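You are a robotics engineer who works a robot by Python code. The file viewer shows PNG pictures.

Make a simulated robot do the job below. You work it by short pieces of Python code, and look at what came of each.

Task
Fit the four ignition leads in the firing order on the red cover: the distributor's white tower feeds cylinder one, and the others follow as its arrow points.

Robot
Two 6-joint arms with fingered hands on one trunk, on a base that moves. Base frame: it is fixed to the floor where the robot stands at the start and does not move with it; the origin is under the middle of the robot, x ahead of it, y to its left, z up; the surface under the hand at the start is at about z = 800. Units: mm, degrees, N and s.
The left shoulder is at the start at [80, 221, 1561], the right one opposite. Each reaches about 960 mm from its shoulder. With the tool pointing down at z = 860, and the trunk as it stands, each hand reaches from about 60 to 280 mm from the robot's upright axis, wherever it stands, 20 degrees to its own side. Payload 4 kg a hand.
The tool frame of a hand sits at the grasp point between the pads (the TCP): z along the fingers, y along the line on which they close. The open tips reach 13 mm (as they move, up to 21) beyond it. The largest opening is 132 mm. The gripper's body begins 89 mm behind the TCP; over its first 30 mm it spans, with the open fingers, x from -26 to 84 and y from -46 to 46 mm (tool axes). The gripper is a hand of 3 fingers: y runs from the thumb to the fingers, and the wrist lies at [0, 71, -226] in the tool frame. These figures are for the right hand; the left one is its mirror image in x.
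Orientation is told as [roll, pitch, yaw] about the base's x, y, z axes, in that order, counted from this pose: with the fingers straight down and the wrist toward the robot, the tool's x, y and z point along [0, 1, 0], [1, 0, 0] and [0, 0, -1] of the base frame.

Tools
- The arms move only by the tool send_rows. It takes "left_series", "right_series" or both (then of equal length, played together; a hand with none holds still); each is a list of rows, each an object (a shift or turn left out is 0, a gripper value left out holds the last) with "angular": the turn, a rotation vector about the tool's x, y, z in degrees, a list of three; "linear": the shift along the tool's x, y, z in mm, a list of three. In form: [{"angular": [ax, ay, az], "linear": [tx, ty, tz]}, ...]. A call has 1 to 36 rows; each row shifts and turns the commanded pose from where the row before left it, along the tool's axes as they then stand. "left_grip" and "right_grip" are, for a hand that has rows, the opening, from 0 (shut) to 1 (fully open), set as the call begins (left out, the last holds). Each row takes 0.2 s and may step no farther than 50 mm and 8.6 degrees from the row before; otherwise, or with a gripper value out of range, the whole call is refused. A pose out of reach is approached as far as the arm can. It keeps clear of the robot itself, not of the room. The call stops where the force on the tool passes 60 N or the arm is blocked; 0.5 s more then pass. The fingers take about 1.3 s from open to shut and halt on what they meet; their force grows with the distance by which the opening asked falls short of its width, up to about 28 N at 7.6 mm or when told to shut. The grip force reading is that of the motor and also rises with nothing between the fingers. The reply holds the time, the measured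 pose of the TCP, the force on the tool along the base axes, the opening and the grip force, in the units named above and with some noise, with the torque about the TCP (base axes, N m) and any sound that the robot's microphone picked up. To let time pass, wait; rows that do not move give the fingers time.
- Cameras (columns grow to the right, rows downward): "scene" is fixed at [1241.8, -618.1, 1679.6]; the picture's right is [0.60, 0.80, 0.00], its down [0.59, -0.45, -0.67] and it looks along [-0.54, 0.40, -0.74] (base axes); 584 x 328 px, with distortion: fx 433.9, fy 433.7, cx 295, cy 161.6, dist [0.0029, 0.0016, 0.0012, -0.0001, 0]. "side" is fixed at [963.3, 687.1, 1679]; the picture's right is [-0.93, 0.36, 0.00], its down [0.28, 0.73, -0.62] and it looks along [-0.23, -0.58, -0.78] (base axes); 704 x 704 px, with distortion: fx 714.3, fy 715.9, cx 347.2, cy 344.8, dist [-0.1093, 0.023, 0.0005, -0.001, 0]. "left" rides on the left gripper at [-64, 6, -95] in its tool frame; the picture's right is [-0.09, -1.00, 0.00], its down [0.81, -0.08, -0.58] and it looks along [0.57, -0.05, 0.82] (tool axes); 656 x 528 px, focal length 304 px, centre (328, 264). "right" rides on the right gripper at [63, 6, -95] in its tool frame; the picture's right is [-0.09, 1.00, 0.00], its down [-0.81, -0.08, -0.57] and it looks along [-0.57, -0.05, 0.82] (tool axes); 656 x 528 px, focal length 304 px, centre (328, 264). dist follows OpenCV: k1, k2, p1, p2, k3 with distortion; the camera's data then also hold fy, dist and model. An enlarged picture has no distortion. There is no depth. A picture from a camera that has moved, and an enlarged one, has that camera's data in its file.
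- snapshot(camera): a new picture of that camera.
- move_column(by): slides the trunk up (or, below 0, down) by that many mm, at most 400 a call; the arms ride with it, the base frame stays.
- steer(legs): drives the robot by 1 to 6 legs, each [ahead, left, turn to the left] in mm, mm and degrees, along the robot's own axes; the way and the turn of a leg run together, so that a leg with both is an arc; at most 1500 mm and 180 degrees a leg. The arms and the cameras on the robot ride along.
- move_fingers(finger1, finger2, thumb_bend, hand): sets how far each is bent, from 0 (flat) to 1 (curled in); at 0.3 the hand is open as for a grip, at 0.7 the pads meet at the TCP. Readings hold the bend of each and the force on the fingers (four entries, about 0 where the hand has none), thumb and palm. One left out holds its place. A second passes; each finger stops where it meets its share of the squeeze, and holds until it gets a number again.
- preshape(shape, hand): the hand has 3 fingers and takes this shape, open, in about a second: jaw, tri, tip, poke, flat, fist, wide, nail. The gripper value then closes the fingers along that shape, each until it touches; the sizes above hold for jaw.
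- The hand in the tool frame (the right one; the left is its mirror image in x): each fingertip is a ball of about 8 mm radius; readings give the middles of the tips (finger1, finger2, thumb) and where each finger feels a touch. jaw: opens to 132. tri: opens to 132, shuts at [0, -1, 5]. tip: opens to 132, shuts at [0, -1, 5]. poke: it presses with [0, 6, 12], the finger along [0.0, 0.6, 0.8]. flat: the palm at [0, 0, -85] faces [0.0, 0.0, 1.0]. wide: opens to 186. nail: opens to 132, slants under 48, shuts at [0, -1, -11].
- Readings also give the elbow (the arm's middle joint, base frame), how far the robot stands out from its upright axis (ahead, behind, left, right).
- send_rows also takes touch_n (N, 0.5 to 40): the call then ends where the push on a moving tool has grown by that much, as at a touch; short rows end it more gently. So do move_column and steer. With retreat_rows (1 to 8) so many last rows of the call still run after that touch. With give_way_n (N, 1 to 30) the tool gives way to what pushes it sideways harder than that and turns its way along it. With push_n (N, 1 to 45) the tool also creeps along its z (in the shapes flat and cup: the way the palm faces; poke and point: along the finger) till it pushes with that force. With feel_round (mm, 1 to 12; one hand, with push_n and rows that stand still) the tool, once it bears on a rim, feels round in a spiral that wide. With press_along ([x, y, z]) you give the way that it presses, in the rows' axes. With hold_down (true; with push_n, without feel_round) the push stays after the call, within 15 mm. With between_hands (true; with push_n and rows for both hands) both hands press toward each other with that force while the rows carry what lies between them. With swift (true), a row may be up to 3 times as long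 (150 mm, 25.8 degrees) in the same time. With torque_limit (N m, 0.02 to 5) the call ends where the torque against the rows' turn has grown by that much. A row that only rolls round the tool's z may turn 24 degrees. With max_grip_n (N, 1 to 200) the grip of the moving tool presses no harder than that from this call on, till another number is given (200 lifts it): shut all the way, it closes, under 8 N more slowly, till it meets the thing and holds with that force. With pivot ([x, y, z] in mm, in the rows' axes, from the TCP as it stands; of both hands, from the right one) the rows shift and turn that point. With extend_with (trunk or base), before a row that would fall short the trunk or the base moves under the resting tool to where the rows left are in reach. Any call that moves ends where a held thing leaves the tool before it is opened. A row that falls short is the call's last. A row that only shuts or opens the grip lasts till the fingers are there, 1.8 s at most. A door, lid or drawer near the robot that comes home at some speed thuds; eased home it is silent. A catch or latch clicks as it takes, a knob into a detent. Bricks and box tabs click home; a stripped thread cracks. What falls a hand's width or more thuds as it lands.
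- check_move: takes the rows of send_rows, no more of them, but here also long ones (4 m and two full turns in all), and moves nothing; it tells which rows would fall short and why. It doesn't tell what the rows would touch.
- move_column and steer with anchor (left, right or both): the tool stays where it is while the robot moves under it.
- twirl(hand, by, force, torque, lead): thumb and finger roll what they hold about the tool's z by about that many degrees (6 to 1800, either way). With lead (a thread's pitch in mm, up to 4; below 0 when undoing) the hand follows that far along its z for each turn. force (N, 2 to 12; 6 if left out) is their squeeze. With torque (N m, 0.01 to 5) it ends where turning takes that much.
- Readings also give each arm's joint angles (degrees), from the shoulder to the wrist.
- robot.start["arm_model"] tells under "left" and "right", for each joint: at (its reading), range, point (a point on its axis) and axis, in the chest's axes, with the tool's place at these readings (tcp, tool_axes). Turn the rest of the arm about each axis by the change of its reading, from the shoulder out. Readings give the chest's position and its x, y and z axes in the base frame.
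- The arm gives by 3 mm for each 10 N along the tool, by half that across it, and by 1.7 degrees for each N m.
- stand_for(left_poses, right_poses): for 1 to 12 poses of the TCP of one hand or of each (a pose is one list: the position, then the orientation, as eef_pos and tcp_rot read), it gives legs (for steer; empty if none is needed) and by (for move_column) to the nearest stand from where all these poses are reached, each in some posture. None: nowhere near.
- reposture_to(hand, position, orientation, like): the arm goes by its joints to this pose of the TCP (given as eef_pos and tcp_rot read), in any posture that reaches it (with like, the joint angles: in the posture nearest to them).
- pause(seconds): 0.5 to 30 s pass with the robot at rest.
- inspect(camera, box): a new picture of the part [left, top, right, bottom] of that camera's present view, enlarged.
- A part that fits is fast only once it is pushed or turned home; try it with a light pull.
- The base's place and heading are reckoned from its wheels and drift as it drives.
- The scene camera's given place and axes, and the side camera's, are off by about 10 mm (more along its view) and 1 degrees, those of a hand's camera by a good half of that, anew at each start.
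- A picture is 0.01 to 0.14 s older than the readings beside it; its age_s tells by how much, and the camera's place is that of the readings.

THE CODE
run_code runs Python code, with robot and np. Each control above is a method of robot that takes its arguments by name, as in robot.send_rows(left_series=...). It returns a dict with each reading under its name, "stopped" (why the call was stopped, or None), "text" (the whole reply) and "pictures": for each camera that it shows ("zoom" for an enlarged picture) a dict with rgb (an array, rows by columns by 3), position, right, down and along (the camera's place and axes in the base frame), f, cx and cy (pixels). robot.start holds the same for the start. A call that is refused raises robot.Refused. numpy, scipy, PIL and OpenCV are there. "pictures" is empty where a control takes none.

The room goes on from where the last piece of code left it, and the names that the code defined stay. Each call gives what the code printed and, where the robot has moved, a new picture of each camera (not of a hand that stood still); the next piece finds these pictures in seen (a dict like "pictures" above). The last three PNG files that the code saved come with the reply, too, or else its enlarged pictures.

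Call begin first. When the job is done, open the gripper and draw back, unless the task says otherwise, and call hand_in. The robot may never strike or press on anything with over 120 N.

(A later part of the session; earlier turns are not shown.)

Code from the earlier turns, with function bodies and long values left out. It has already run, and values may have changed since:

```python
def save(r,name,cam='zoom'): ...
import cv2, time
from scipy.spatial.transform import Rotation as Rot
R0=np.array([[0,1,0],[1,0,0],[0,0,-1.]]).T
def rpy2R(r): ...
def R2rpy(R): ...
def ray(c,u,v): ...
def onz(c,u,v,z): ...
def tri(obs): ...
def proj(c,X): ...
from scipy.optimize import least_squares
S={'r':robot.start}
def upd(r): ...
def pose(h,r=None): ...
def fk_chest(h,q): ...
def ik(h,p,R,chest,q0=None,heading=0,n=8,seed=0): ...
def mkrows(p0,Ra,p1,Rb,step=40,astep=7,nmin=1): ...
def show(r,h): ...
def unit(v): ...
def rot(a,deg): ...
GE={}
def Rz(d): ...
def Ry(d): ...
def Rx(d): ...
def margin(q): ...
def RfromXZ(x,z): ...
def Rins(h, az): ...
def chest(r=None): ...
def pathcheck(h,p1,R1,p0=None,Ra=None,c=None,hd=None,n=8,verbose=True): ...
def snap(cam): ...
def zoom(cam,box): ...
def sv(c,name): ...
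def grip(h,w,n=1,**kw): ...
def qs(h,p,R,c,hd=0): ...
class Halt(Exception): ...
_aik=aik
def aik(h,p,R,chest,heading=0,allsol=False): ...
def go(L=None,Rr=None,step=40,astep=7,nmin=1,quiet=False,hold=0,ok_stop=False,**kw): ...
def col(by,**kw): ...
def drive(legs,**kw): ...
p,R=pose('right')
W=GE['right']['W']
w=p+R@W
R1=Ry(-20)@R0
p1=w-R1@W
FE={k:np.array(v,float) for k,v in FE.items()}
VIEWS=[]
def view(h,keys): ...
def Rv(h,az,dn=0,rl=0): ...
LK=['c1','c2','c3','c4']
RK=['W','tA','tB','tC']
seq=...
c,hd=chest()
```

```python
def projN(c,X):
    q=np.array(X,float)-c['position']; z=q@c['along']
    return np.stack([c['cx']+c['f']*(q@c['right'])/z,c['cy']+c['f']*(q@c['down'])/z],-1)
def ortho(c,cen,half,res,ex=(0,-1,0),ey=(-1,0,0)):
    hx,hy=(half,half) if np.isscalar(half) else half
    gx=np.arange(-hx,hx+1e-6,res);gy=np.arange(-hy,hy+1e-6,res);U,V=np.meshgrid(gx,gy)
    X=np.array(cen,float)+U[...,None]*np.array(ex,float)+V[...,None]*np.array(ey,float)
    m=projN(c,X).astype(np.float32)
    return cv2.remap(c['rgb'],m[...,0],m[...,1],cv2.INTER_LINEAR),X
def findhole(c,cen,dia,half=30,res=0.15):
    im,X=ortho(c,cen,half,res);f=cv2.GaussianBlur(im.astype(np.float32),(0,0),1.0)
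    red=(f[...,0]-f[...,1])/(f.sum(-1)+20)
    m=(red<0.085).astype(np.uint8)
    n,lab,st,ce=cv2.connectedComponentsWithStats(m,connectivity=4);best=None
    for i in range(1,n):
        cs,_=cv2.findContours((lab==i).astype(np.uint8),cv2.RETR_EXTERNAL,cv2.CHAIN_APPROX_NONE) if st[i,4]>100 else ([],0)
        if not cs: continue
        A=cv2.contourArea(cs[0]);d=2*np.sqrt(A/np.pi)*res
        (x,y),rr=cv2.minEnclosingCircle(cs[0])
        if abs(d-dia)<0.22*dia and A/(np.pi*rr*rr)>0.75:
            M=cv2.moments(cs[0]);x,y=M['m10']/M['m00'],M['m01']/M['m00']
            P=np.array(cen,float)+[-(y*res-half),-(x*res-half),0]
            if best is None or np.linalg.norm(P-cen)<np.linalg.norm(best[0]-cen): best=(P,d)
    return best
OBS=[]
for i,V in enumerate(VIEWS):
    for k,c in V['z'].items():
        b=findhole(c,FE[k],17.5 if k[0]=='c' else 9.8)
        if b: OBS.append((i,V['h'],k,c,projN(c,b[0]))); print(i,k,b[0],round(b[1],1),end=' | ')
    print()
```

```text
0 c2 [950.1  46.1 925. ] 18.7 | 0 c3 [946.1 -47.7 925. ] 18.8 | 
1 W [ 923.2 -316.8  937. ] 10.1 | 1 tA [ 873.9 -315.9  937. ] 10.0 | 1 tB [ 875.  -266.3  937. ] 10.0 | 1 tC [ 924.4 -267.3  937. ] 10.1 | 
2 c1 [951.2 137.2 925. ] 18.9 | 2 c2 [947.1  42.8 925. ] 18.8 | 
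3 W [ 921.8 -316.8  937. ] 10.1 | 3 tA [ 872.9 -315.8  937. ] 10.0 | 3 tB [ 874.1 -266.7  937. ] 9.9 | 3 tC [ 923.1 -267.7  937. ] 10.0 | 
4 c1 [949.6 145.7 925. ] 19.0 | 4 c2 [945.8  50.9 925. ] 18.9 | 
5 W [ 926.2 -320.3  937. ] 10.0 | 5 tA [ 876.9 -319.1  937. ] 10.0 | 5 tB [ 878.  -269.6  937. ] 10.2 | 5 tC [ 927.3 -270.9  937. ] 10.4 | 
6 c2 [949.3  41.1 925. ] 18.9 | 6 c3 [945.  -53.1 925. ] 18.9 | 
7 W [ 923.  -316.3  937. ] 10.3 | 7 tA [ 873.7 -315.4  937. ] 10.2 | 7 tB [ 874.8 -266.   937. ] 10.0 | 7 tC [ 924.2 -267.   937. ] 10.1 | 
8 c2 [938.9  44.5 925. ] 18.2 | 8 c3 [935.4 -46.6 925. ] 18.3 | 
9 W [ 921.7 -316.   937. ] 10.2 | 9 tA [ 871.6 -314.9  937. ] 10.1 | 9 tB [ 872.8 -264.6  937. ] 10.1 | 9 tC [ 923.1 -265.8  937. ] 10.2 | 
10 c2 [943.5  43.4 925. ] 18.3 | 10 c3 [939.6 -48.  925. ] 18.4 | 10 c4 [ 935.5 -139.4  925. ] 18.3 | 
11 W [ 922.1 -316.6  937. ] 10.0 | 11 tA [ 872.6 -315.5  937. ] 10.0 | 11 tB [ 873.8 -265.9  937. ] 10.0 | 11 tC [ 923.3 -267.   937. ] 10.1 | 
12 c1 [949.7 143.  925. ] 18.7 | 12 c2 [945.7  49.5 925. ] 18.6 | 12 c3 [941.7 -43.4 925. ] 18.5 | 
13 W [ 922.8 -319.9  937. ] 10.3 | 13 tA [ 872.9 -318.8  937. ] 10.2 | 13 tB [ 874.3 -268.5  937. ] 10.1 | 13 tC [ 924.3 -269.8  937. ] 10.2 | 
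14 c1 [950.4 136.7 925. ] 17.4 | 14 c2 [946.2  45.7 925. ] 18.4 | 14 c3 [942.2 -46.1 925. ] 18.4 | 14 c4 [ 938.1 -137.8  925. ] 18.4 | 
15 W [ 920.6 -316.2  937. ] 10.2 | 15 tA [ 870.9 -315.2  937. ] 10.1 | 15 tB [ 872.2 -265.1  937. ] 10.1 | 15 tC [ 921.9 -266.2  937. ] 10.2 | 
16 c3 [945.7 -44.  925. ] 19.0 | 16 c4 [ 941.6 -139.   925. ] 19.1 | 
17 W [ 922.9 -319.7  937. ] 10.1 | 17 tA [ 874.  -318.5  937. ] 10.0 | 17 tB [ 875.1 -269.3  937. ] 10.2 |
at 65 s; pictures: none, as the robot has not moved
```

```python
CAL={'left':np.zeros(6),'right':np.zeros(6)}
def corr(c,x):
    A=np.array([c['right'],c['down'],c['along']],float).T
    U,_,Vt=np.linalg.svd(A);A=U@Vt
    B=A@Rot.from_rotvec(np.radians(x[3:6])).as_matrix()
    d=dict(c);d['position']=np.array(c['position'],float)+A@x[:3];d['right'],d['down'],d['along']=B.T
    return d
keys=list(FE)
def res(x):
    cal={'left':x[:6],'right':x[6:12]};F=x[12:].reshape(-1,3);out=[]
    for i,h,k,c,uv in OBS:
        cc=corr(c,cal[h]);X=F[keys.index(k)]
        out+=list((projN(cc,X)-uv)/c['f']*np.linalg.norm(X-cc['position'])/0.4)
    out+=list(x[:3]/6)+list(x[3:6]/.7)+list(x[6:9]/6)+list(x[9:12]/.7)
    return np.array(out)
x0=np.r_[np.zeros(12),np.array([FE[k] for k in keys]).ravel()]
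s=least_squares(res,x0,loss='soft_l1')
np.set_printoptions(precision=2)
sg=np.sqrt(np.diag(np.linalg.inv(s.jac.T@s.jac)))
print('rms mm',0.4*np.sqrt(np.mean(s.fun[:-12]**2)),'max',0.4*np.abs(s.fun[:-12]).max())
print(s.x[:6],sg[:6]);print(s.x[6:12],sg[6:12])
CAL={'left':s.x[:6].copy(),'right':s.x[6:12].copy()}
for j,k in enumerate(keys): FE[k]=s.x[12+3*j:15+3*j].copy();print(k,FE[k],sg[12+3*j:15+3*j])
print(np.round(0.4*s.fun[:-12].reshape(-1,2),1).tolist())
# nominal mount
for h in ['left','right']:
    a=[];b=[]
    for V in VIEWS:
        if V['h']==h:
            p,R=V['pose'];c=V['full'];a.append(R.T@(c['position']-p));b.append(R.T@np.array([c['right'],c['down'],c['along']]).T)
    print(h,np.mean(a,0),np.std(a,0),np.round(np.mean(b,0),4).tolist())
    GE[h]['cp']=np.mean(a,0);GE[h]['cR']=np.mean(b,0)
print([ (c['position'].tolist()) for c in VIEWS[1]['z'].values()])
```

```text
rms mm 0.6481761084868566 max 2.3057271673907045
[  2.79   3.36 -12.7    0.02  -0.05  -0.65] [0.8  0.86 0.74 0.14 0.14 0.21]
[-4.77 -5.1  -2.84  0.71  0.5   1.39] [0.6  0.75 1.35 0.16 0.12 0.29]
c1 [931.52 131.9  937.49] [1.05 0.97 1.28]
c2 [929.26  42.25 937.13] [0.73 0.65 0.79]
c3 [927.11 -47.88 936.51] [0.66 0.65 0.81]
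c4 [ 925.28 -139.13  935.14] [1.43 1.2  1.4 ]
W [ 928.59 -314.78  940.56] [0.67 0.52 0.95]
tA [ 877.9  -312.49  940.4 ] [0.67 0.6  0.87]
tB [ 880.09 -261.85  941.5 ] [0.72 0.59 0.82]
tC [ 930.68 -264.04  941.6 ] [0.81 0.55 1.13]
[[-0.5, -0.2], [-0.5, 0.1], [0.7, 0.7], [0.6, 0.8], [0.4, 0.7], [0.5, 0.7], [0.1, -0.8], [-0.1, -0.8], [0.6, -1.3], [0.5, -1.5], [0.6, -1.5], [0.6, -1.2], [0.0, 0.6], [-0.1, 0.8], [-0.4, -0.1], [-0.5, 0.1], [-0.4, 0.1], [-0.5, -0.1], [0.4, 0.4], [0.2, 0.3], [0.0, 0.5], [-0.0, 0.6], [-0.4, 0.5], [-0.3, 0.5], [-0.4, -0.1], [-0.7, -0.2], [0.8, -0.7], [1.1, -0.8], [1.1, -0.5], [0.8, -0.4], [0.4, 0.2], [0.5, 0.1], [0.1, -0.2], [-2.2, -0.1], [-2.0, -0.1], [-2.1, 0.1], [-2.3, 0.1], [0.3, 0.2], [0.3, -0.0], [0.4, -0.1], [0.0, -0.0], [0.1, -0.2], [0.1, -0.2], [0.0, -0.0], [-1.7, -0.1], [-0.1, -0.1], [0.1, 0.0], [0.3, 0.3], [-0.1, 0.1], [-0.1, -0.1], [0.1, -0.1], [-0.1, 0.1], [-0.1, -0.4], [-0.5, -0.0], [-0.4, 0.3], [-0.6, 0.3], [-0.3, 0.2]]
left [-63.85   4.85 -94.59] [0.78 0.69 0.99] [[-0.0923, 0.8146, 0.5726], [-0.9957, -0.0755, -0.0531], [0.0, -0.5751, 0.8181]]
right [ 61.51   5.45 -93.66] [0.59 1.01 0.89] [[-0.0918, -0.8152, -0.5718], [0.9958, -0.075, -0.0529], [0.0002, -0.5743, 0.8186]]
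[[757.9, -305.8, 1100.4], [757.9, -305.8, 1100.4], [757.9, -305.8, 1100.4], [757.9, -305.8, 1100.4]]
at 65 s; pictures: none, as the robot has not moved
```

```python
np.set_printoptions(precision=1)
def hcam(h,box=None):
    c=snap(h) if box is None else zoom(h,box)
    return corr(c,CAL[h])
go(L=([780,40,1060],Rins('left',0)),Rr=([780,-450,1060],Rins('right',0)),quiet=True,left_grip=55/132,right_grip=55/132)
col(120)
RT=Ry(-30)@R0
pathcheck('left',[745,60,960],RT);pathcheck('right',[740,-500,960],RT)
```

```text
col None [188.7, -198.4, 1543.0] [780.3, 41.2, 1178.5] [778.4, -449.5, 1181.4]
left margins [36, 37, 35, 27, 20, 14, 10, 7, 5] end q [   5.2    7.2    0.    92.1   -0.9 -109.5   -5.3]
right margins [36, 37, 33, 24, 17, 11, 8, 6, 6] end q [  10.5    7.6    0.    91.7   -2.  -109.3  -11.2]
at 69 s; pictures: scene, right, left, side
```

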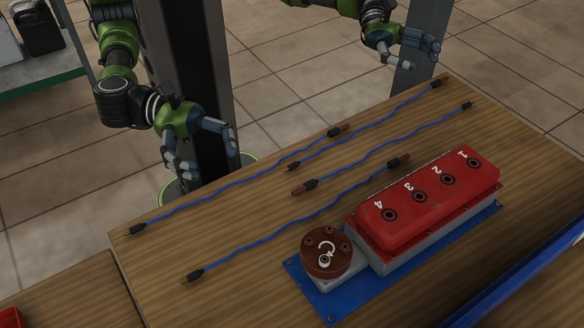

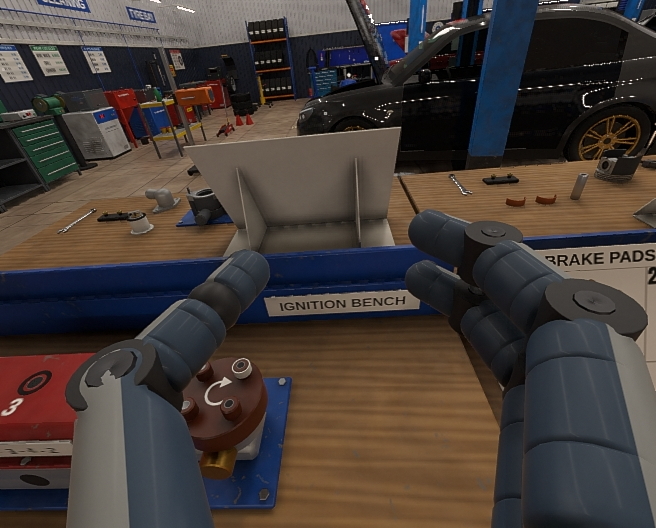

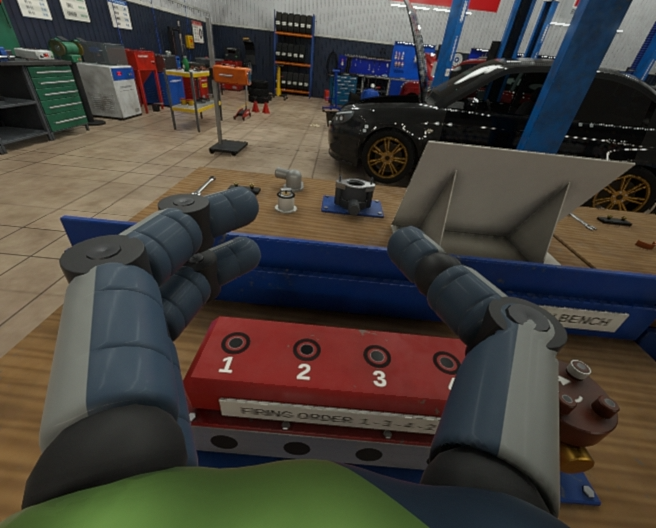

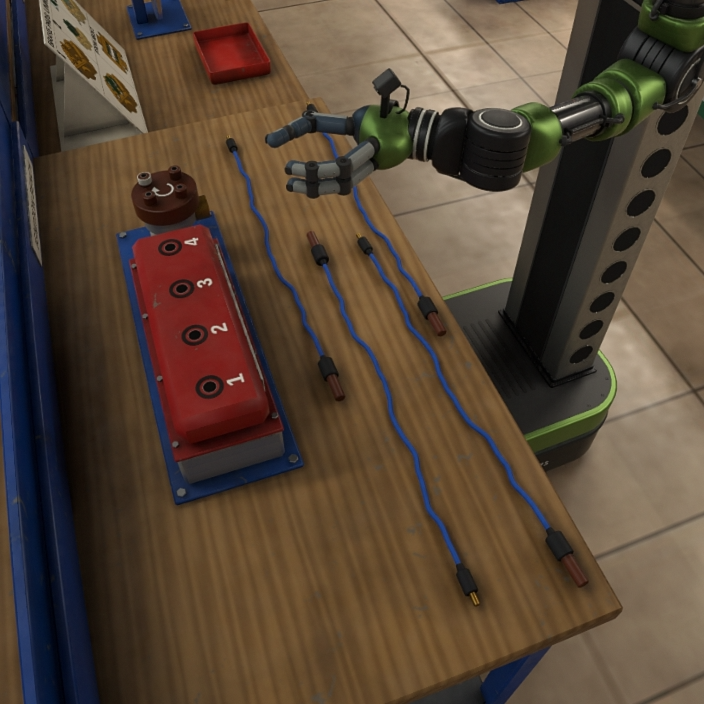

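```python
def Rp(h,pitch=0,roll=0,yaw=0): return Rz(yaw)@Ry(pitch)@Rx(roll if h=='right' else -roll)@R0
def look(h,X,half=70):
    c=hcam(h);u,v=projN(c,X);u=np.clip(u,half,656-half);v=np.clip(v,half*.805,528-half*.805)
    return hcam(h,[u-half,v-half*.805,u+half,v+half*.805])
def grid(c,cen,half,res=0.15,stepmm=10):
    im,X=ortho(c,cen,half,res);im=np.ascontiguousarray(np.clip(im.astype(float)*1.5,0,255).astype(np.uint8));hx,hy=(half,half) if np.isscalar(half) else half
    for y in np.arange(np.ceil((cen[1]-hx)/stepmm)*stepmm,cen[1]+hx,stepmm):
        u=int(round((hx-(y-cen[1]))/res));cv2.line(im,(u,0),(u,12),(255,255,0),1);cv2.putText(im,'%d'%y,(u-14,24),0,.36,(255,255,0),1)
        for x in np.arange(np.ceil((cen[0]-hy)/stepmm)*stepmm,cen[0]+hy,stepmm):
            v=int(round((hy-(x-cen[0]))/res));cv2.circle(im,(u,v),1,(0,255,0),-1);cv2.putText(im,'%d'%x,(0,v+4),0,.36,(255,255,0),1)
    return im
EL=np.array([752,85,811.]);ER=np.array([740,-520,809.])
pathcheck('left',[755,50,920],Rp('left',-15,35));pathcheck('right',[745,-485,920],Rp('right',-15,35))
go(L=([755,40,1000],Rp('left',-30,35)),Rr=([745,-480,1000],Rp('right',-30,35)))
go(L=([755,50,920],Rp('left',-15,35)),Rr=([745,-485,920],Rp('right',-15,35)),hold=2)
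A1=look('left',EL,100);B1=look('right',ER,100)
sv(np.vstack([grid(A1,EL,(60,25)),grid(B1,ER,(60,25))]),'a.png')
```

```text
left margins [36, 41, 28, 18, 9, 3, 0, -1, 1] end q [  17.3   27.2    0.    50.9   18.  -113.5  -32.2]
right margins [36, 39, 26, 15, 7, 1, -2, -2, 1] end q [  21.    28.2    0.    49.3   15.3 -114.1  -36.6]
t 71.3 stopped None | left pos [758.7, 40.0, 1039.6] rot [-50.9, -31.5, 22.3] F [-0.4, -0.4, -0.1] T [-0.01, 0.02, -0.01] w 55.7 gf 0.0 q [23.1, 9.7, 0.0, 89.8, 40.7, -115.0, -19.3]
   >> right hand out of reach, approached as far as the arm can: row 11 (row 11: joint 5 at its end (1 is at the shoulder); short by 5.0 mm and 4.0 degrees)
t 71.3 stopped None | right pos [756.6, -472.1, 1042.8] rot [53.9, -31.8, -26.8] F [0.5, 0.0, -0.4] T [-0.01, -0.02, -0.01] w 54.7 gf 0.1 q [28.1, 10.2, 0.0, 88.6, 42.6, -115.3, -21.3]
   >> right hand out of reach, approached as far as the arm can: row 11 (row 11: joint 5 at its end (1 is at the shoulder); short by 5.0 mm and 4.0 degrees)
Traceback (most recent call last):
  File "code17", line 15, in <module>
    go(L=([755,40,1000],Rp('left',-30,35)),Rr=([745,-480,1000],Rp('right',-30,35)))
    ~~^^^^^^^^^^^^^^^^^^^^^^^^^^^^^^^^^^^^^^^^^^^^^^^^^^^^^^^^^^^^^^^^^^^^^^^^^^^^^
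  File "code11", line 18, in go
    if bad: raise Halt(r['stopped'] or 'short')
            ^^^^^^^^^^^^^^^^^^^^^^^^^^^^^^^^^^^
Halt: short
at 71 s; pictures: scene, right, left, side
```

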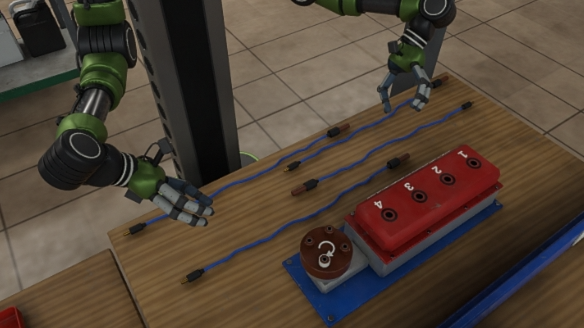

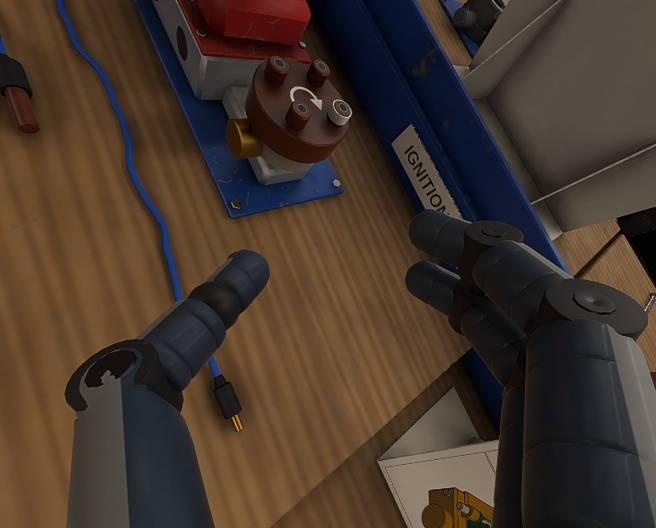

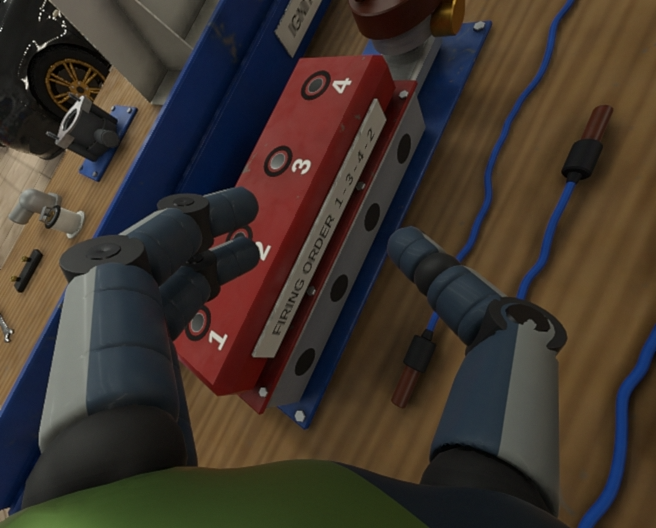

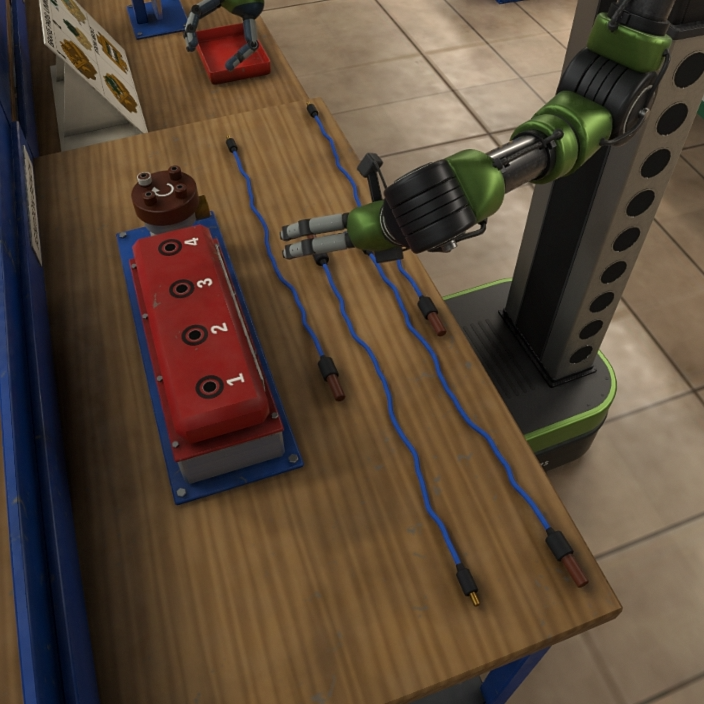

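```python
def afk(h,q,c,hd=0):
    g=GE[h];s=1 if h=='left' else -1
    A=Rz(s*q[0]);B=A@Ry(-q[1]);C=B@Ry(-q[3])
    sh=np.array([74,221*s,0.4]);el=sh+B@[39.3,0,-374.8];w=el+C@[-36.7,0,-342.2]
    R=C@Rz(s*q[4])@Ry(-q[5])@Rz(s*q[6])@g['R'];H=Rz(hd)
    return c+H@(w-R@g['W'])-[-2,0,5],H@R,c+H@w,c+H@el
def ik1(h,p,R,c=None,hd=None):
    if c is None: c,hd=chest()
    s=[q for q in aik(h,p,R,np.array(c,float),hd or 0,True) if q[5]<0]
    return s[0] if s else None
def poserows(P):
    rows=[]
    for (p0,Ra),(p1,Rb) in zip(P[:-1],P[1:]):
        rows.append({'linear':[float(x) for x in Ra.T@(p1-p0)],'angular':[float(x) for x in Rot.from_matrix(Ra.T@Rb).as_rotvec(degrees=True)]})
    return rows
def play(PP,quiet=False,hold=0,ok_stop=False,**kw):
    rows={h:poserows(P)+[{}]*hold for h,P in PP.items()};n=len(list(rows.values())[0])
    for i in range(0,n,36):
        r=upd(robot.send_rows(**{h+'_series':rows[h][i:i+36] for h in rows},**kw))
        bad=('out of reach' in r['text']) or (r['stopped'] and not ok_stop)
        if r['stopped'] or bad: break
    if not quiet or bad:
        for h in rows: show(r,h)
    if bad: raise Halt(r['stopped'] or 'short')
    return r
def goj(L=None,Rr=None,step=35,astep=6.5,dry=False,zmin=None,**kw):
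    T={h:t for h,t in (('left',L),('right',Rr)) if t is not None};c,hd=chest();Q={}
    for h,(p,R) in T.items():
        q0=ik1(h,*pose(h));q1=ik1(h,p,R)
        if q0 is None or q1 is None or margin(q1)<1.5: raise Halt(f'{h} unreachable {q0} {q1}')
        Q[h]=(q0,q1)
    for n in range(1,120):
        PP={h:[afk(h,a+(b-a)*t,c,hd)[:2] for t in np.linspace(0,1,n+1)] for h,(a,b) in Q.items()}
        if all(np.linalg.norm(w['linear'])<=step and np.linalg.norm(w['angular'])<=astep for P in PP.values() for w in poserows(P)): break
    for h,P in PP.items():
        a=np.array([p for p,_ in P])
        if dry: print(h,n,'q',Q[h][1],'margin',round(margin(Q[h][1])),'box',a.min(0),a.max(0))
        if zmin is not None and a[:,2].min()<zmin: raise Halt('too low')
    if not dry: return play(PP,**kw)
c,hd=chest()
for h in ['left','right']:
    p,R=pose(h);q=ik1(h,p,R);print(q,afk(h,q,c,hd)[0]-p)
for cz in [1490,1480,1470,1460,1450,1440]:
    c1=[c[0],c[1],cz];print(cz,ik1('left',[752,72,815],R0,c1),ik1('right',[740,-520,815],R0,c1))
```

```text
[  23.2    9.8    0.    89.9   40.7 -115.4  -19.1] [-0. -0.  0.]
[  27.6   10.5    0.    88.3   42.6 -115.4  -21.2] [-0.  0. -0.]
1490 [   5.1   37.2    0.    29.3   -3.4 -106.6   -4.9] [  10.5   35.1    0.    33.2   -7.1 -107.9  -10.2]
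1480 [   5.1   35.1    0.    35.    -3.5 -110.2   -5.1] [  10.5   33.4    0.    38.    -7.2 -111.1  -10.6]
1470 [   5.1   33.6    0.    39.5   -3.6 -113.2   -5.3] [  10.5   32.1    0.    42.1   -7.4 -113.8  -11. ]
1460 [   5.1   32.5    0.    43.3   -3.7 -115.8   -5.5] [  10.5   31.1    0.    45.6   -7.5 -116.3  -11.4]
1450 [   5.1   31.6    0.    46.6   -3.8 -118.2   -5.7] [  10.5   30.3    0.    48.8   -7.7 -118.6  -11.7]
1440 [   5.1   30.8    0.    49.6   -3.8 -120.5   -5.9] [  10.5   29.6    0.    51.6   -7.8 -120.8  -12.1]
at 71 s; pictures: none, as the robot has not moved
```

```python
A0=look('left',EL,60);B0=look('right',ER,60)
tl=([752,72,878],Rp('left',-4));tr=([740,-520,878],Rp('right',-4))
goj(L=tl,Rr=tr,dry=True)
goj(L=tl,Rr=tr,zmin=860,hold=2)
A1=look('left',EL,100);B1=look('right',ER,100)
sv(np.vstack([grid(A0,EL,(60,25)),grid(A1,EL,(60,25))]),'a.png')
sv(np.vstack([grid(B0,ER,(60,25)),grid(B1,ER,(60,25))]),'b.png')
```

```text
left 10 q [   5.5   29.7    0.    45.2   -3.4 -111.    -5.5] margin 4 box [752.  40. 878.] [ 768.2   72.  1039.6]
right 10 q [  10.5   28.8    0.    46.7   -6.8 -111.1  -11.1] margin 4 box [ 740. -520.  878.] [ 762.4 -472.1 1042.8]
t 74.1 stopped None | left pos [753.6, 70.4, 876.7] rot [0.4, -3.9, 0.1] F [0.7, 0.7, 0.5] T [0.01, 0.0, -0.02] w 55.7 gf 0.0 q [5.1, 29.9, 0.0, 44.6, -3.4, -110.3, -5.2]
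t 74.1 stopped None | right pos [740.5, -519.9, 879.3] rot [0.0, -3.9, -0.1] F [-0.7, 0.1, 1.0] T [0.01, 0.0, -0.02] w 54.7 gf 0.1 q [10.9, 28.3, 0.0, 47.5, -6.9, -111.1, -11.3]
at 74 s; pictures: scene, right, left, side, a.png, b.png
```

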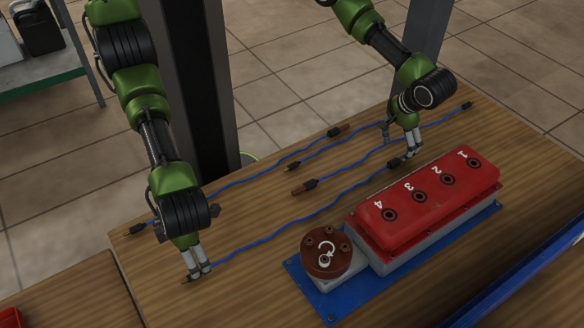

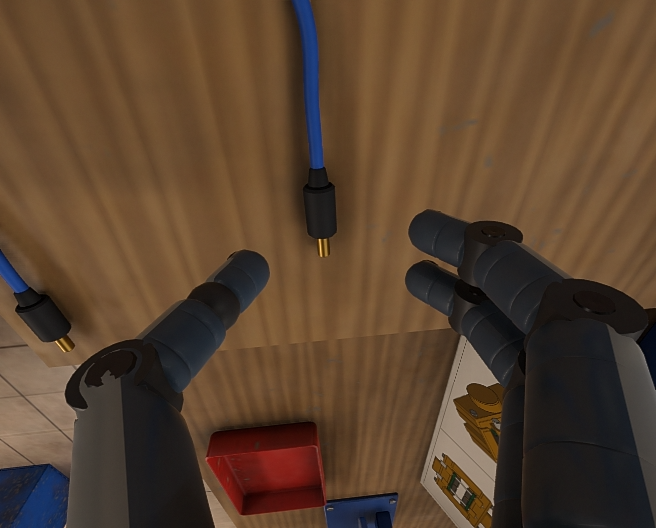

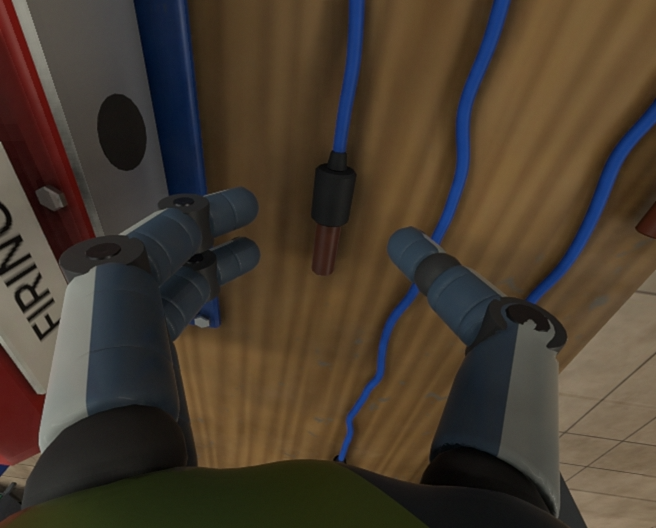

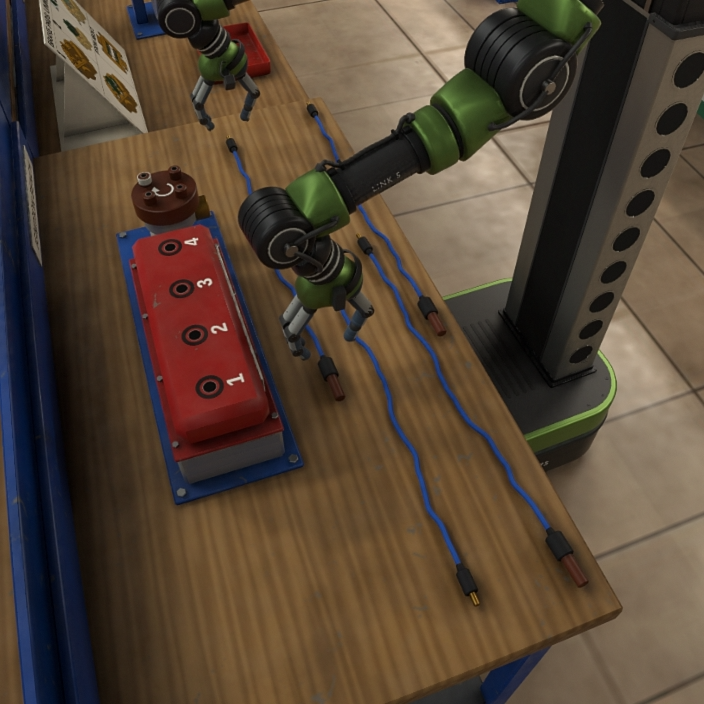

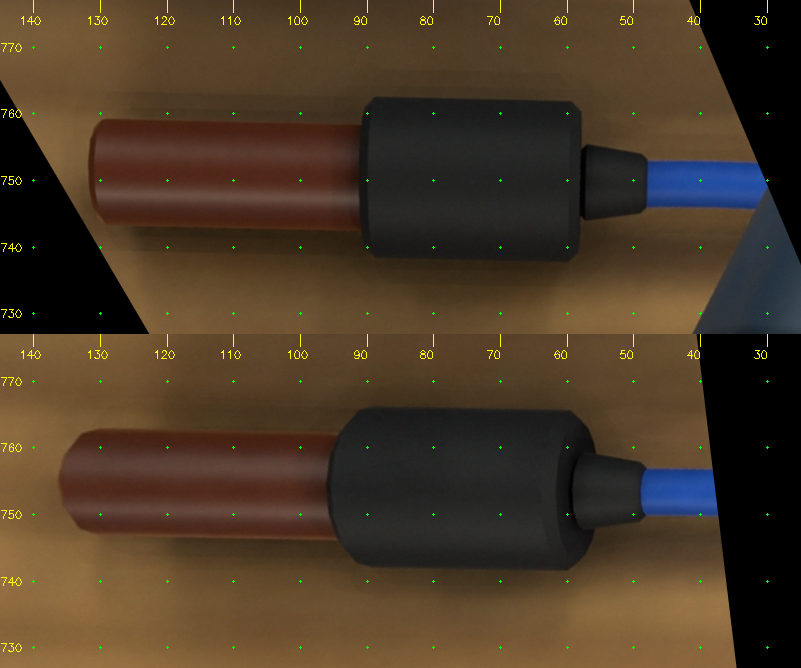

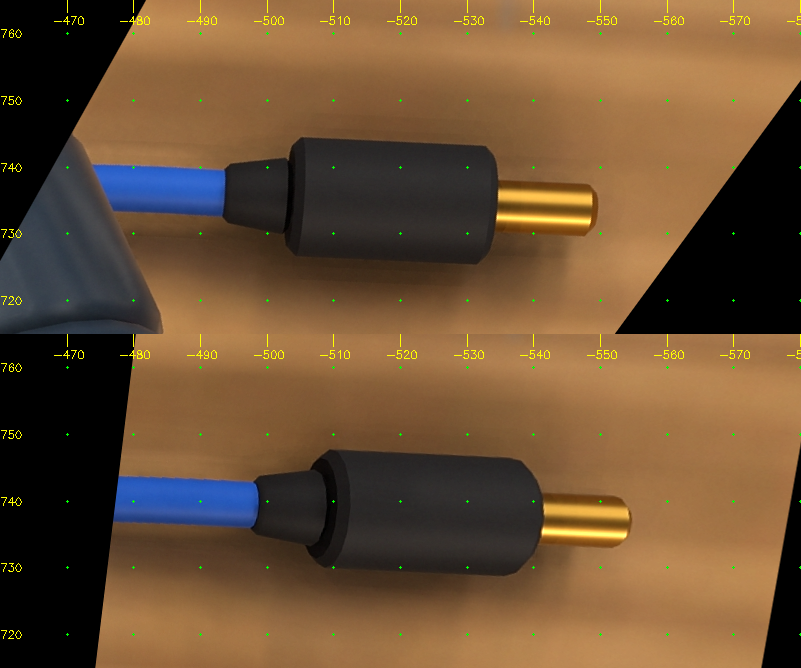

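```python
def circ3(c,X,r,im,colr=(0,255,0)):
    d=unit(X-c['position']);a=unit(np.cross(d,[0.3,0.5,0.8]));b=np.cross(d,a)
    t=np.linspace(0,2*np.pi,60)[:,None];pts=projN(c,X+r*(np.cos(t)*a+np.sin(t)*b))
    cv2.polylines(im,[np.round(pts*16).astype(np.int32)],True,colr,1,cv2.LINE_AA,4)
def bright(im,g=1.5): return np.ascontiguousarray(np.clip(im.astype(float)*g,0,255).astype(np.uint8))
def avgread(n=6):
    rs=[robot.send_rows(left_series=[{}],right_series=[{}]) for _ in range(n)];upd(rs[-1]);out=dict(rs[-1])
    for h in ['left','right']:
        for k in ['_eef_pos','_tcp_rot','_fingertips','_force','_wrist_torque','_grip_width']:
            out[h+k]=np.mean([r[h+k] for r in rs],0)
    print('std',np.std([r['right_eef_pos'] for r in rs],0),np.std([r['right_tcp_rot'] for r in rs],0))
    return upd(out)
r=avgread()
ims=[]
for h in ['left','right']:
    c0=zoom(h,[190,130,480,363]);c=corr(c0,CAL[h]);im=bright(c['rgb']);p,R=pose(h)
    print(h,R.T@(c0['position']-p),r[h+'_fingertips'])
    for t in r[h+'_fingertips']:
        circ3(c,p+R@t,8,im);circ3(c0,p+R@t,8,im,(255,0,0))
    ims.append(im)
sv(np.hstack(ims),'a.png')
```

```text
std [0.1 0.  0.1] [0. 0. 0.]
left [-62.3   7.2 -96.2] [[-11.6  33.9   5.6]
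 [ 12.1  35.2   5. ]
 [ -0.3 -37.3   4.2]]
right [ 63.7   6.1 -91.9] [[ 11.7  34.    5.9]
 [-12.2  34.7   4.7]
 [ -0.2 -35.6   4.3]]
at 76 s; pictures: scene, side, a.png
```

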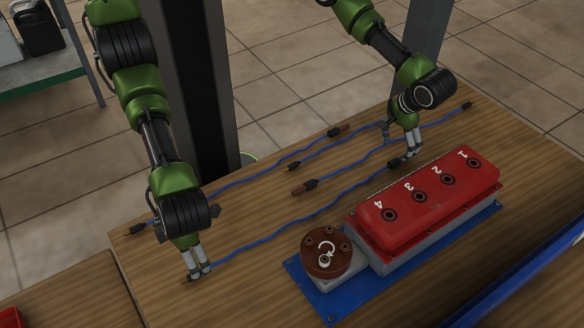

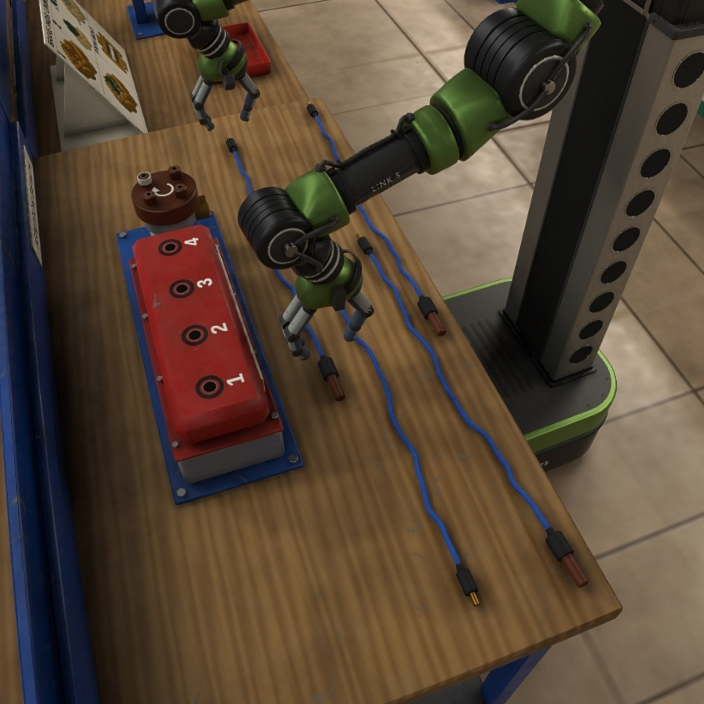

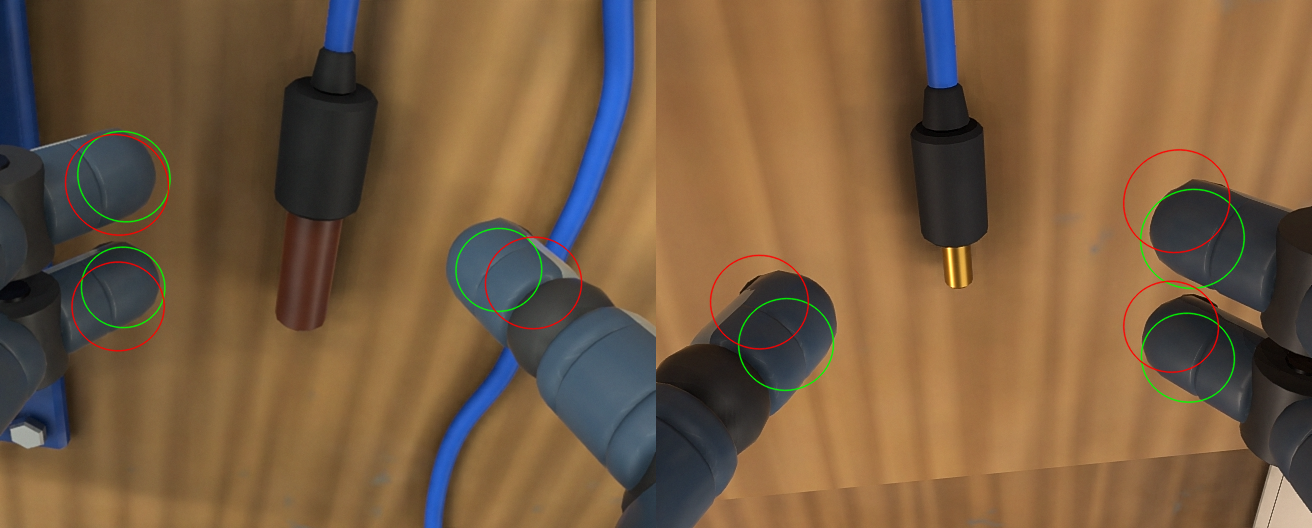

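```python
MNT={'left':np.array([-63.7,6,-95.]),'right':np.array([63.3,6,-95.])}
def tcam(h,c):
    d=dict(c);d['position']=MNT[h].copy();d['right'],d['down'],d['along']=GE[h]['cR'].T
    return corr(d,CAL[h])
def wcam(h,c,ps=None):
    p,R=ps or pose(h);t=tcam(h,c)
    for k in ['right','down','along']: t[k]=R@t[k]
    t['position']=p+R@t['position'];return t
def hcam(h,box=None):
    c=snap(h) if box is None else zoom(h,box)
    return wcam(h,c)
ims=[]
for h in ['left','right']:
    c0=zoom(h,[190,130,480,363]);c=tcam(h,c0);im=bright(c['rgb'])
    for t in S['r'][h+'_fingertips']: circ3(c,np.array(t),8,im)
    ims.append(im)
sv(np.hstack(ims),'a.png')
A1=look('left',EL,100);B1=look('right',ER,100)
sv(np.vstack([grid(A1,EL+[0,0,1],(60,25)),grid(B1,ER,(60,25))]),'b.png')
```

```text
at 76 s; pictures: a.png, b.png
```

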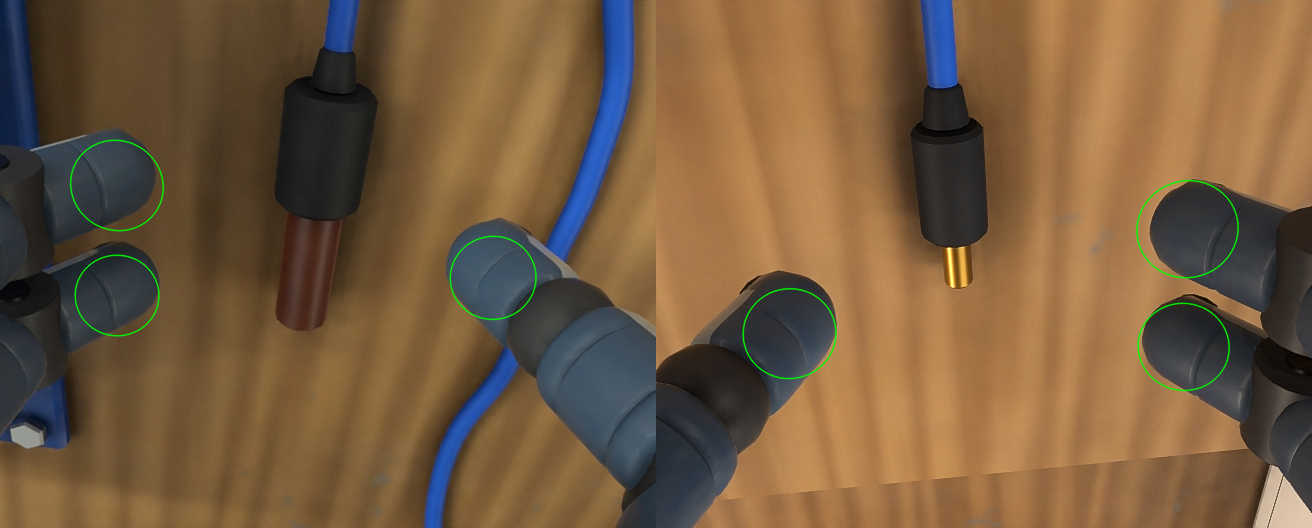

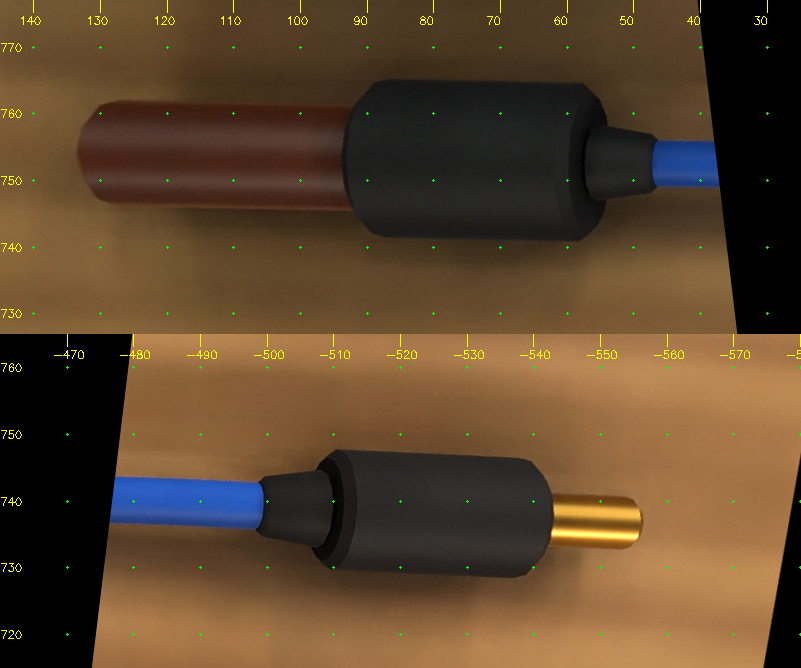

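```python
CAL['left'][1]+=1.0
from scipy.ndimage import map_coordinates
MODEL={'boot':[[(-26,4.2),(-16,5.7)],[(-16,10.3),(-14.3,12),(14.3,12),(16,10.3)],[(16,8),(54.5,8),(56,6.7)]],
       'plug':[[(-25,4.2),(-15,5.6)],[(-15,7.3),(-13.3,9),(13.3,9),(15,7.3)],[(15,4),(30,4),(31,3)]]}
TIP={'boot':56,'plug':31}
def frame(a):
    a=unit(a);e1=unit(np.cross(a,[0.13,0.27,0.95] if abs(a[2])<.7 else [1,0,0]));return a,e1,np.cross(a,e1)
def hulls(c,kind,P,a):
    a,e1,e2=frame(a);t=np.linspace(0,2*np.pi,48,endpoint=False);out=[]
    for seg in MODEL[kind]:
        L=np.vstack([np.c_[np.full(48,s),r*np.cos(t),r*np.sin(t)] for s,r in seg])
        uv=projN(c,P+L@np.array([a,e1,e2]));idx=cv2.convexHull(uv.astype(np.float32),returnPoints=False)[:,0]
        out.append((L[idx],uv[idx]))
    return out
def silpts(c,kind,P,a,sp=5):
    H=hulls(c,kind,P,a);Ls=[];Ns=[]
    for j,(L,uv) in enumerate(H):
        cen=uv.mean(0);acc=0
        for i in range(len(L)):
            i2=(i+1)%len(L);d=uv[i2]-uv[i];l=np.linalg.norm(d)
            if l<1e-6: continue
            n=np.array([d[1],-d[0]])/l
            if n@(uv[i]-cen)<0:n=-n
            while acc<l:
                f=acc/l;q=uv[i]+d*f;acc+=sp
                if all(cv2.pointPolygonTest(H[k][1].astype(np.float32),(float(q[0]),float(q[1])),True)<-3 for k in range(len(H)) if k!=j) and L[i][0]>MODEL[kind][0][0][0]+.01-1e3*(L[i2][0]>MODEL[kind][0][0][0]+.01):
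                    Ls.append(L[i]+(L[i2]-L[i])*f);Ns.append(n)
            acc-=l
    return np.array(Ls),np.array(Ns)
def fitend(cams,kind,P,a,prior=None,its=(14,9,6,4,3),occ=None,sa=20):
    # prior: list of (direction,value,sigma) on P ; a prior sigma sa deg
    if isinstance(cams,dict): cams=[cams]
    P=np.array(P,float);a=unit(a);a0=a.copy()
    labs=[cv2.GaussianBlur(cv2.cvtColor((255*(c['rgb']/255.)**.6).astype(np.uint8),cv2.COLOR_RGB2LAB).astype(np.float32),(0,0),1.0) for c in cams]
    for w in its:
        a,e1,e2=frame(a);B=np.array([a,e1,e2]);data=[]
        for ci,(c,lab) in enumerate(zip(cams,labs)):
            L,N=silpts(c,kind,P,a);uv=projN(c,P+L@B);mm=np.linalg.norm(P-c['position'])/c['f']
            ww=max(2,w*0.15/mm);ts=np.arange(-ww,ww+.01,.25);Q=uv[:,None,:]+ts[None,:,None]*N[:,None,:]
            g=lambda Q:np.stack([map_coordinates(lab[...,k],[Q[...,1],Q[...,0]],order=1,mode='nearest') for k in range(3)],-1)
            G=np.linalg.norm((g(Q+N[:,None,:])-g(Q-N[:,None,:]))*[1,2,2],axis=-1)
            j=(G*np.exp(-.5*(ts/ww)**2)).argmax(1);gm=G[np.arange(len(j)),j];ok=(gm>3)&(j>0)&(j<len(ts)-1)
            ok&=(uv[:,0]>2)&(uv[:,1]>2)&(uv[:,0]<lab.shape[1]-3)&(uv[:,1]<lab.shape[0]-3)
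            if occ is not None and occ[ci] is not None: ok&=~occ[ci][np.clip(uv[:,1].astype(int),0,lab.shape[0]-1),np.clip(uv[:,0].astype(int),0,lab.shape[1]-1)]
            data.append((c,L[ok],N[ok],Q[np.arange(len(j)),j][ok],mm))
        def f(x):
            Rm=Rot.from_rotvec(np.radians(x[3])*e1+np.radians(x[4])*e2).as_matrix();out=[]
            for c,L,N,T,mm in data: out+=list(((projN(c,P+x[:3]+(L@B)@Rm.T)-T)*N).sum(1)*mm/0.2)
            for d,v,sg in (prior or []): out+=[(np.dot(d,P+x[:3])-v)/sg/3]*9
            out+=list(np.degrees(np.cross(Rm@a,a0))/sa/3)*9
            return np.array(out)
        s=least_squares(f,np.zeros(5),loss='cauchy');x=s.x
        P=P+x[:3];a=Rot.from_rotvec(np.radians(x[3])*e1+np.radians(x[4])*e2).apply(a)
    n=sum(len(d[1]) for d in data)
    return P,a,(n,round(float(np.median(np.abs(s.fun[:n]))*.2),2))
def draw(c,kind,P,a,im=None):
    im=bright(c['rgb']) if im is None else im;L,N=silpts(c,kind,P,a,6)
    for u,v in projN(c,P+L@np.array(frame(a))): cv2.circle(im,(int(round(u)),int(round(v))),1,(0,255,0),-1)
    return im
A1=look('left',EL,80);B1=look('right',ER+[0,-5,0],80)
PL,aL,e=fitend(A1,'boot',[753,73,812],[0.02,1,0],prior=[([0,0,1],812,5)],sa=1.5);print(PL,np.round(aL,3).tolist(),e)
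PR,aR,e=fitend(B1,'plug',[738.2,-524.7,809],[-.045,-1,0],prior=[([0,0,1],809,5)],sa=1.5);print(PR,np.round(aR,3).tolist(),e)
sv(np.hstack([draw(A1,'boot',PL,aL),draw(B1,'plug',PR,aR)]),'a.png')
```

```text
[752.9  73.8 811.1] [0.018, 1.0, 0.013] (228, 0.04)
[ 738.1 -522.9  810.4] [-0.046, -0.999, -0.018] (163, 0.06)
at 76 s; pictures: a.png
```

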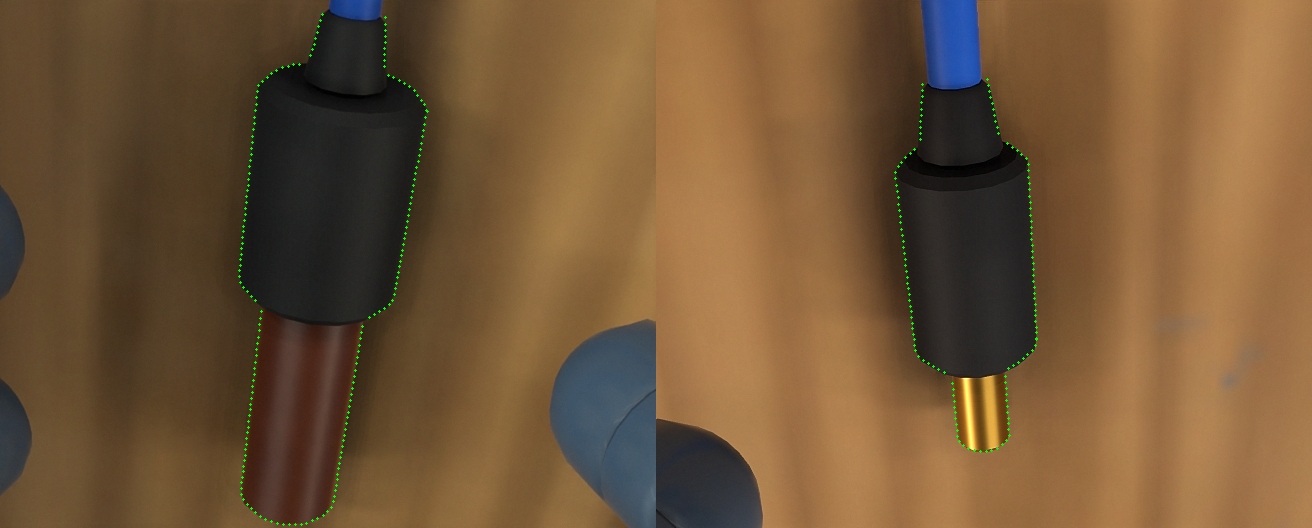

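```python
def Rgrasp(h,a,pitch=-2):
    a=unit([a[0],a[1],0]);x=a if h=='left' else -a
    R=RfromXZ(x,np.array([0,0,-1.]));return R@Rx(pitch)
def tcp_for(P,R,off=(0,0,4.7)): return np.array(P,float)-R@np.array(off,float)
RL=Rgrasp('left',aL,-3);RR=Rgrasp('right',aR,-3);print(R2rpy(RL),R2rpy(RR))
pl=tcp_for(PL,RL);pr=tcp_for(PR,RR)
go(L=(pl+[0,0,60],RL),Rr=(pr+[0,0,62],RR),left_grip=42/132,right_grip=36/132,nmin=2,hold=2)
col(-48)
def meas(h,kind,P,a,half=100,zp=None,sa=3,name=None,**kw):
    c=look(h,P+unit(a)*8,half);P,a,e=fitend(c,kind,P,a,prior=zp,sa=sa,**kw);p,R=pose(h)
    print(h,kind,'P',P,'a',np.round(a,3).tolist(),e,'in tool',R.T@(P-p),np.round(R.T@a,3).tolist())
    return P,a,draw(c,kind,P,a)
upd(robot.pause(seconds=0.5))
PL,aL,i1=meas('left','boot',PL,aL,120);PR,aR,i2=meas('right','plug',PR,aR)
sv(np.hstack([i1,i2]),'a.png');show(S['r'],'left');show(S['r'],'right')
```

```text
[ 0. -3. -1.] [ 0.  -3.  -2.6]
t 77.2 stopped None | left pos [752.6, 74.9, 876.2] rot [0.0, -3.0, -1.0] F [-0.1, -0.2, 0.6] T [0.04, 0.01, -0.01] w 40.8 gf 0.1 q [5.5, 30.8, 0.0, 42.9, -4.2, -110.2, -6.7]
t 77.2 stopped None | right pos [737.8, -522.9, 876.3] rot [-0.2, -3.1, -2.6] F [0.1, -0.7, -0.5] T [0.03, -0.02, 0.01] w 35.9 gf 0.1 q [11.4, 28.9, 0.0, 46.0, -5.7, -111.3, -9.0]
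col None [193.0, -198.2, 1493.4] [750.9, 75.5, 828.1] [737.7, -522.2, 828.2]
left boot P [751.3  74.9 810.9] a [0.017, 1.0, 0.017] (185, 0.06) in tool [-0.6 -0.8 17. ] [1.0, 0.002, -0.017]
right plug P [ 737.6 -523.5  809. ] a [-0.046, -0.999, -0.009] (159, 0.08) in tool [-0.8 -0.9 19.4] [-1.0, -0.001, 0.011]
t 79.1 stopped None | left pos [751.2, 75.5, 827.9] rot [0.0, -3.0, -0.9] F [-0.4, 0.0, 0.2] T [-0.02, -0.01, 0.03] w 40.8 gf 0.1 q [5.5, 30.8, 0.0, 43.1, -4.2, -110.4, -6.7]
t 79.1 stopped None | right pos [737.5, -522.6, 828.4] rot [-0.1, -3.0, -2.6] F [-0.4, 0.6, 0.4] T [-0.04, 0.03, 0.0] w 36.8 gf 0.0 q [11.4, 28.8, 0.0, 46.4, -5.7, -111.6, -9.1]
at 79 s; pictures: scene, right, left, side, a.png
```

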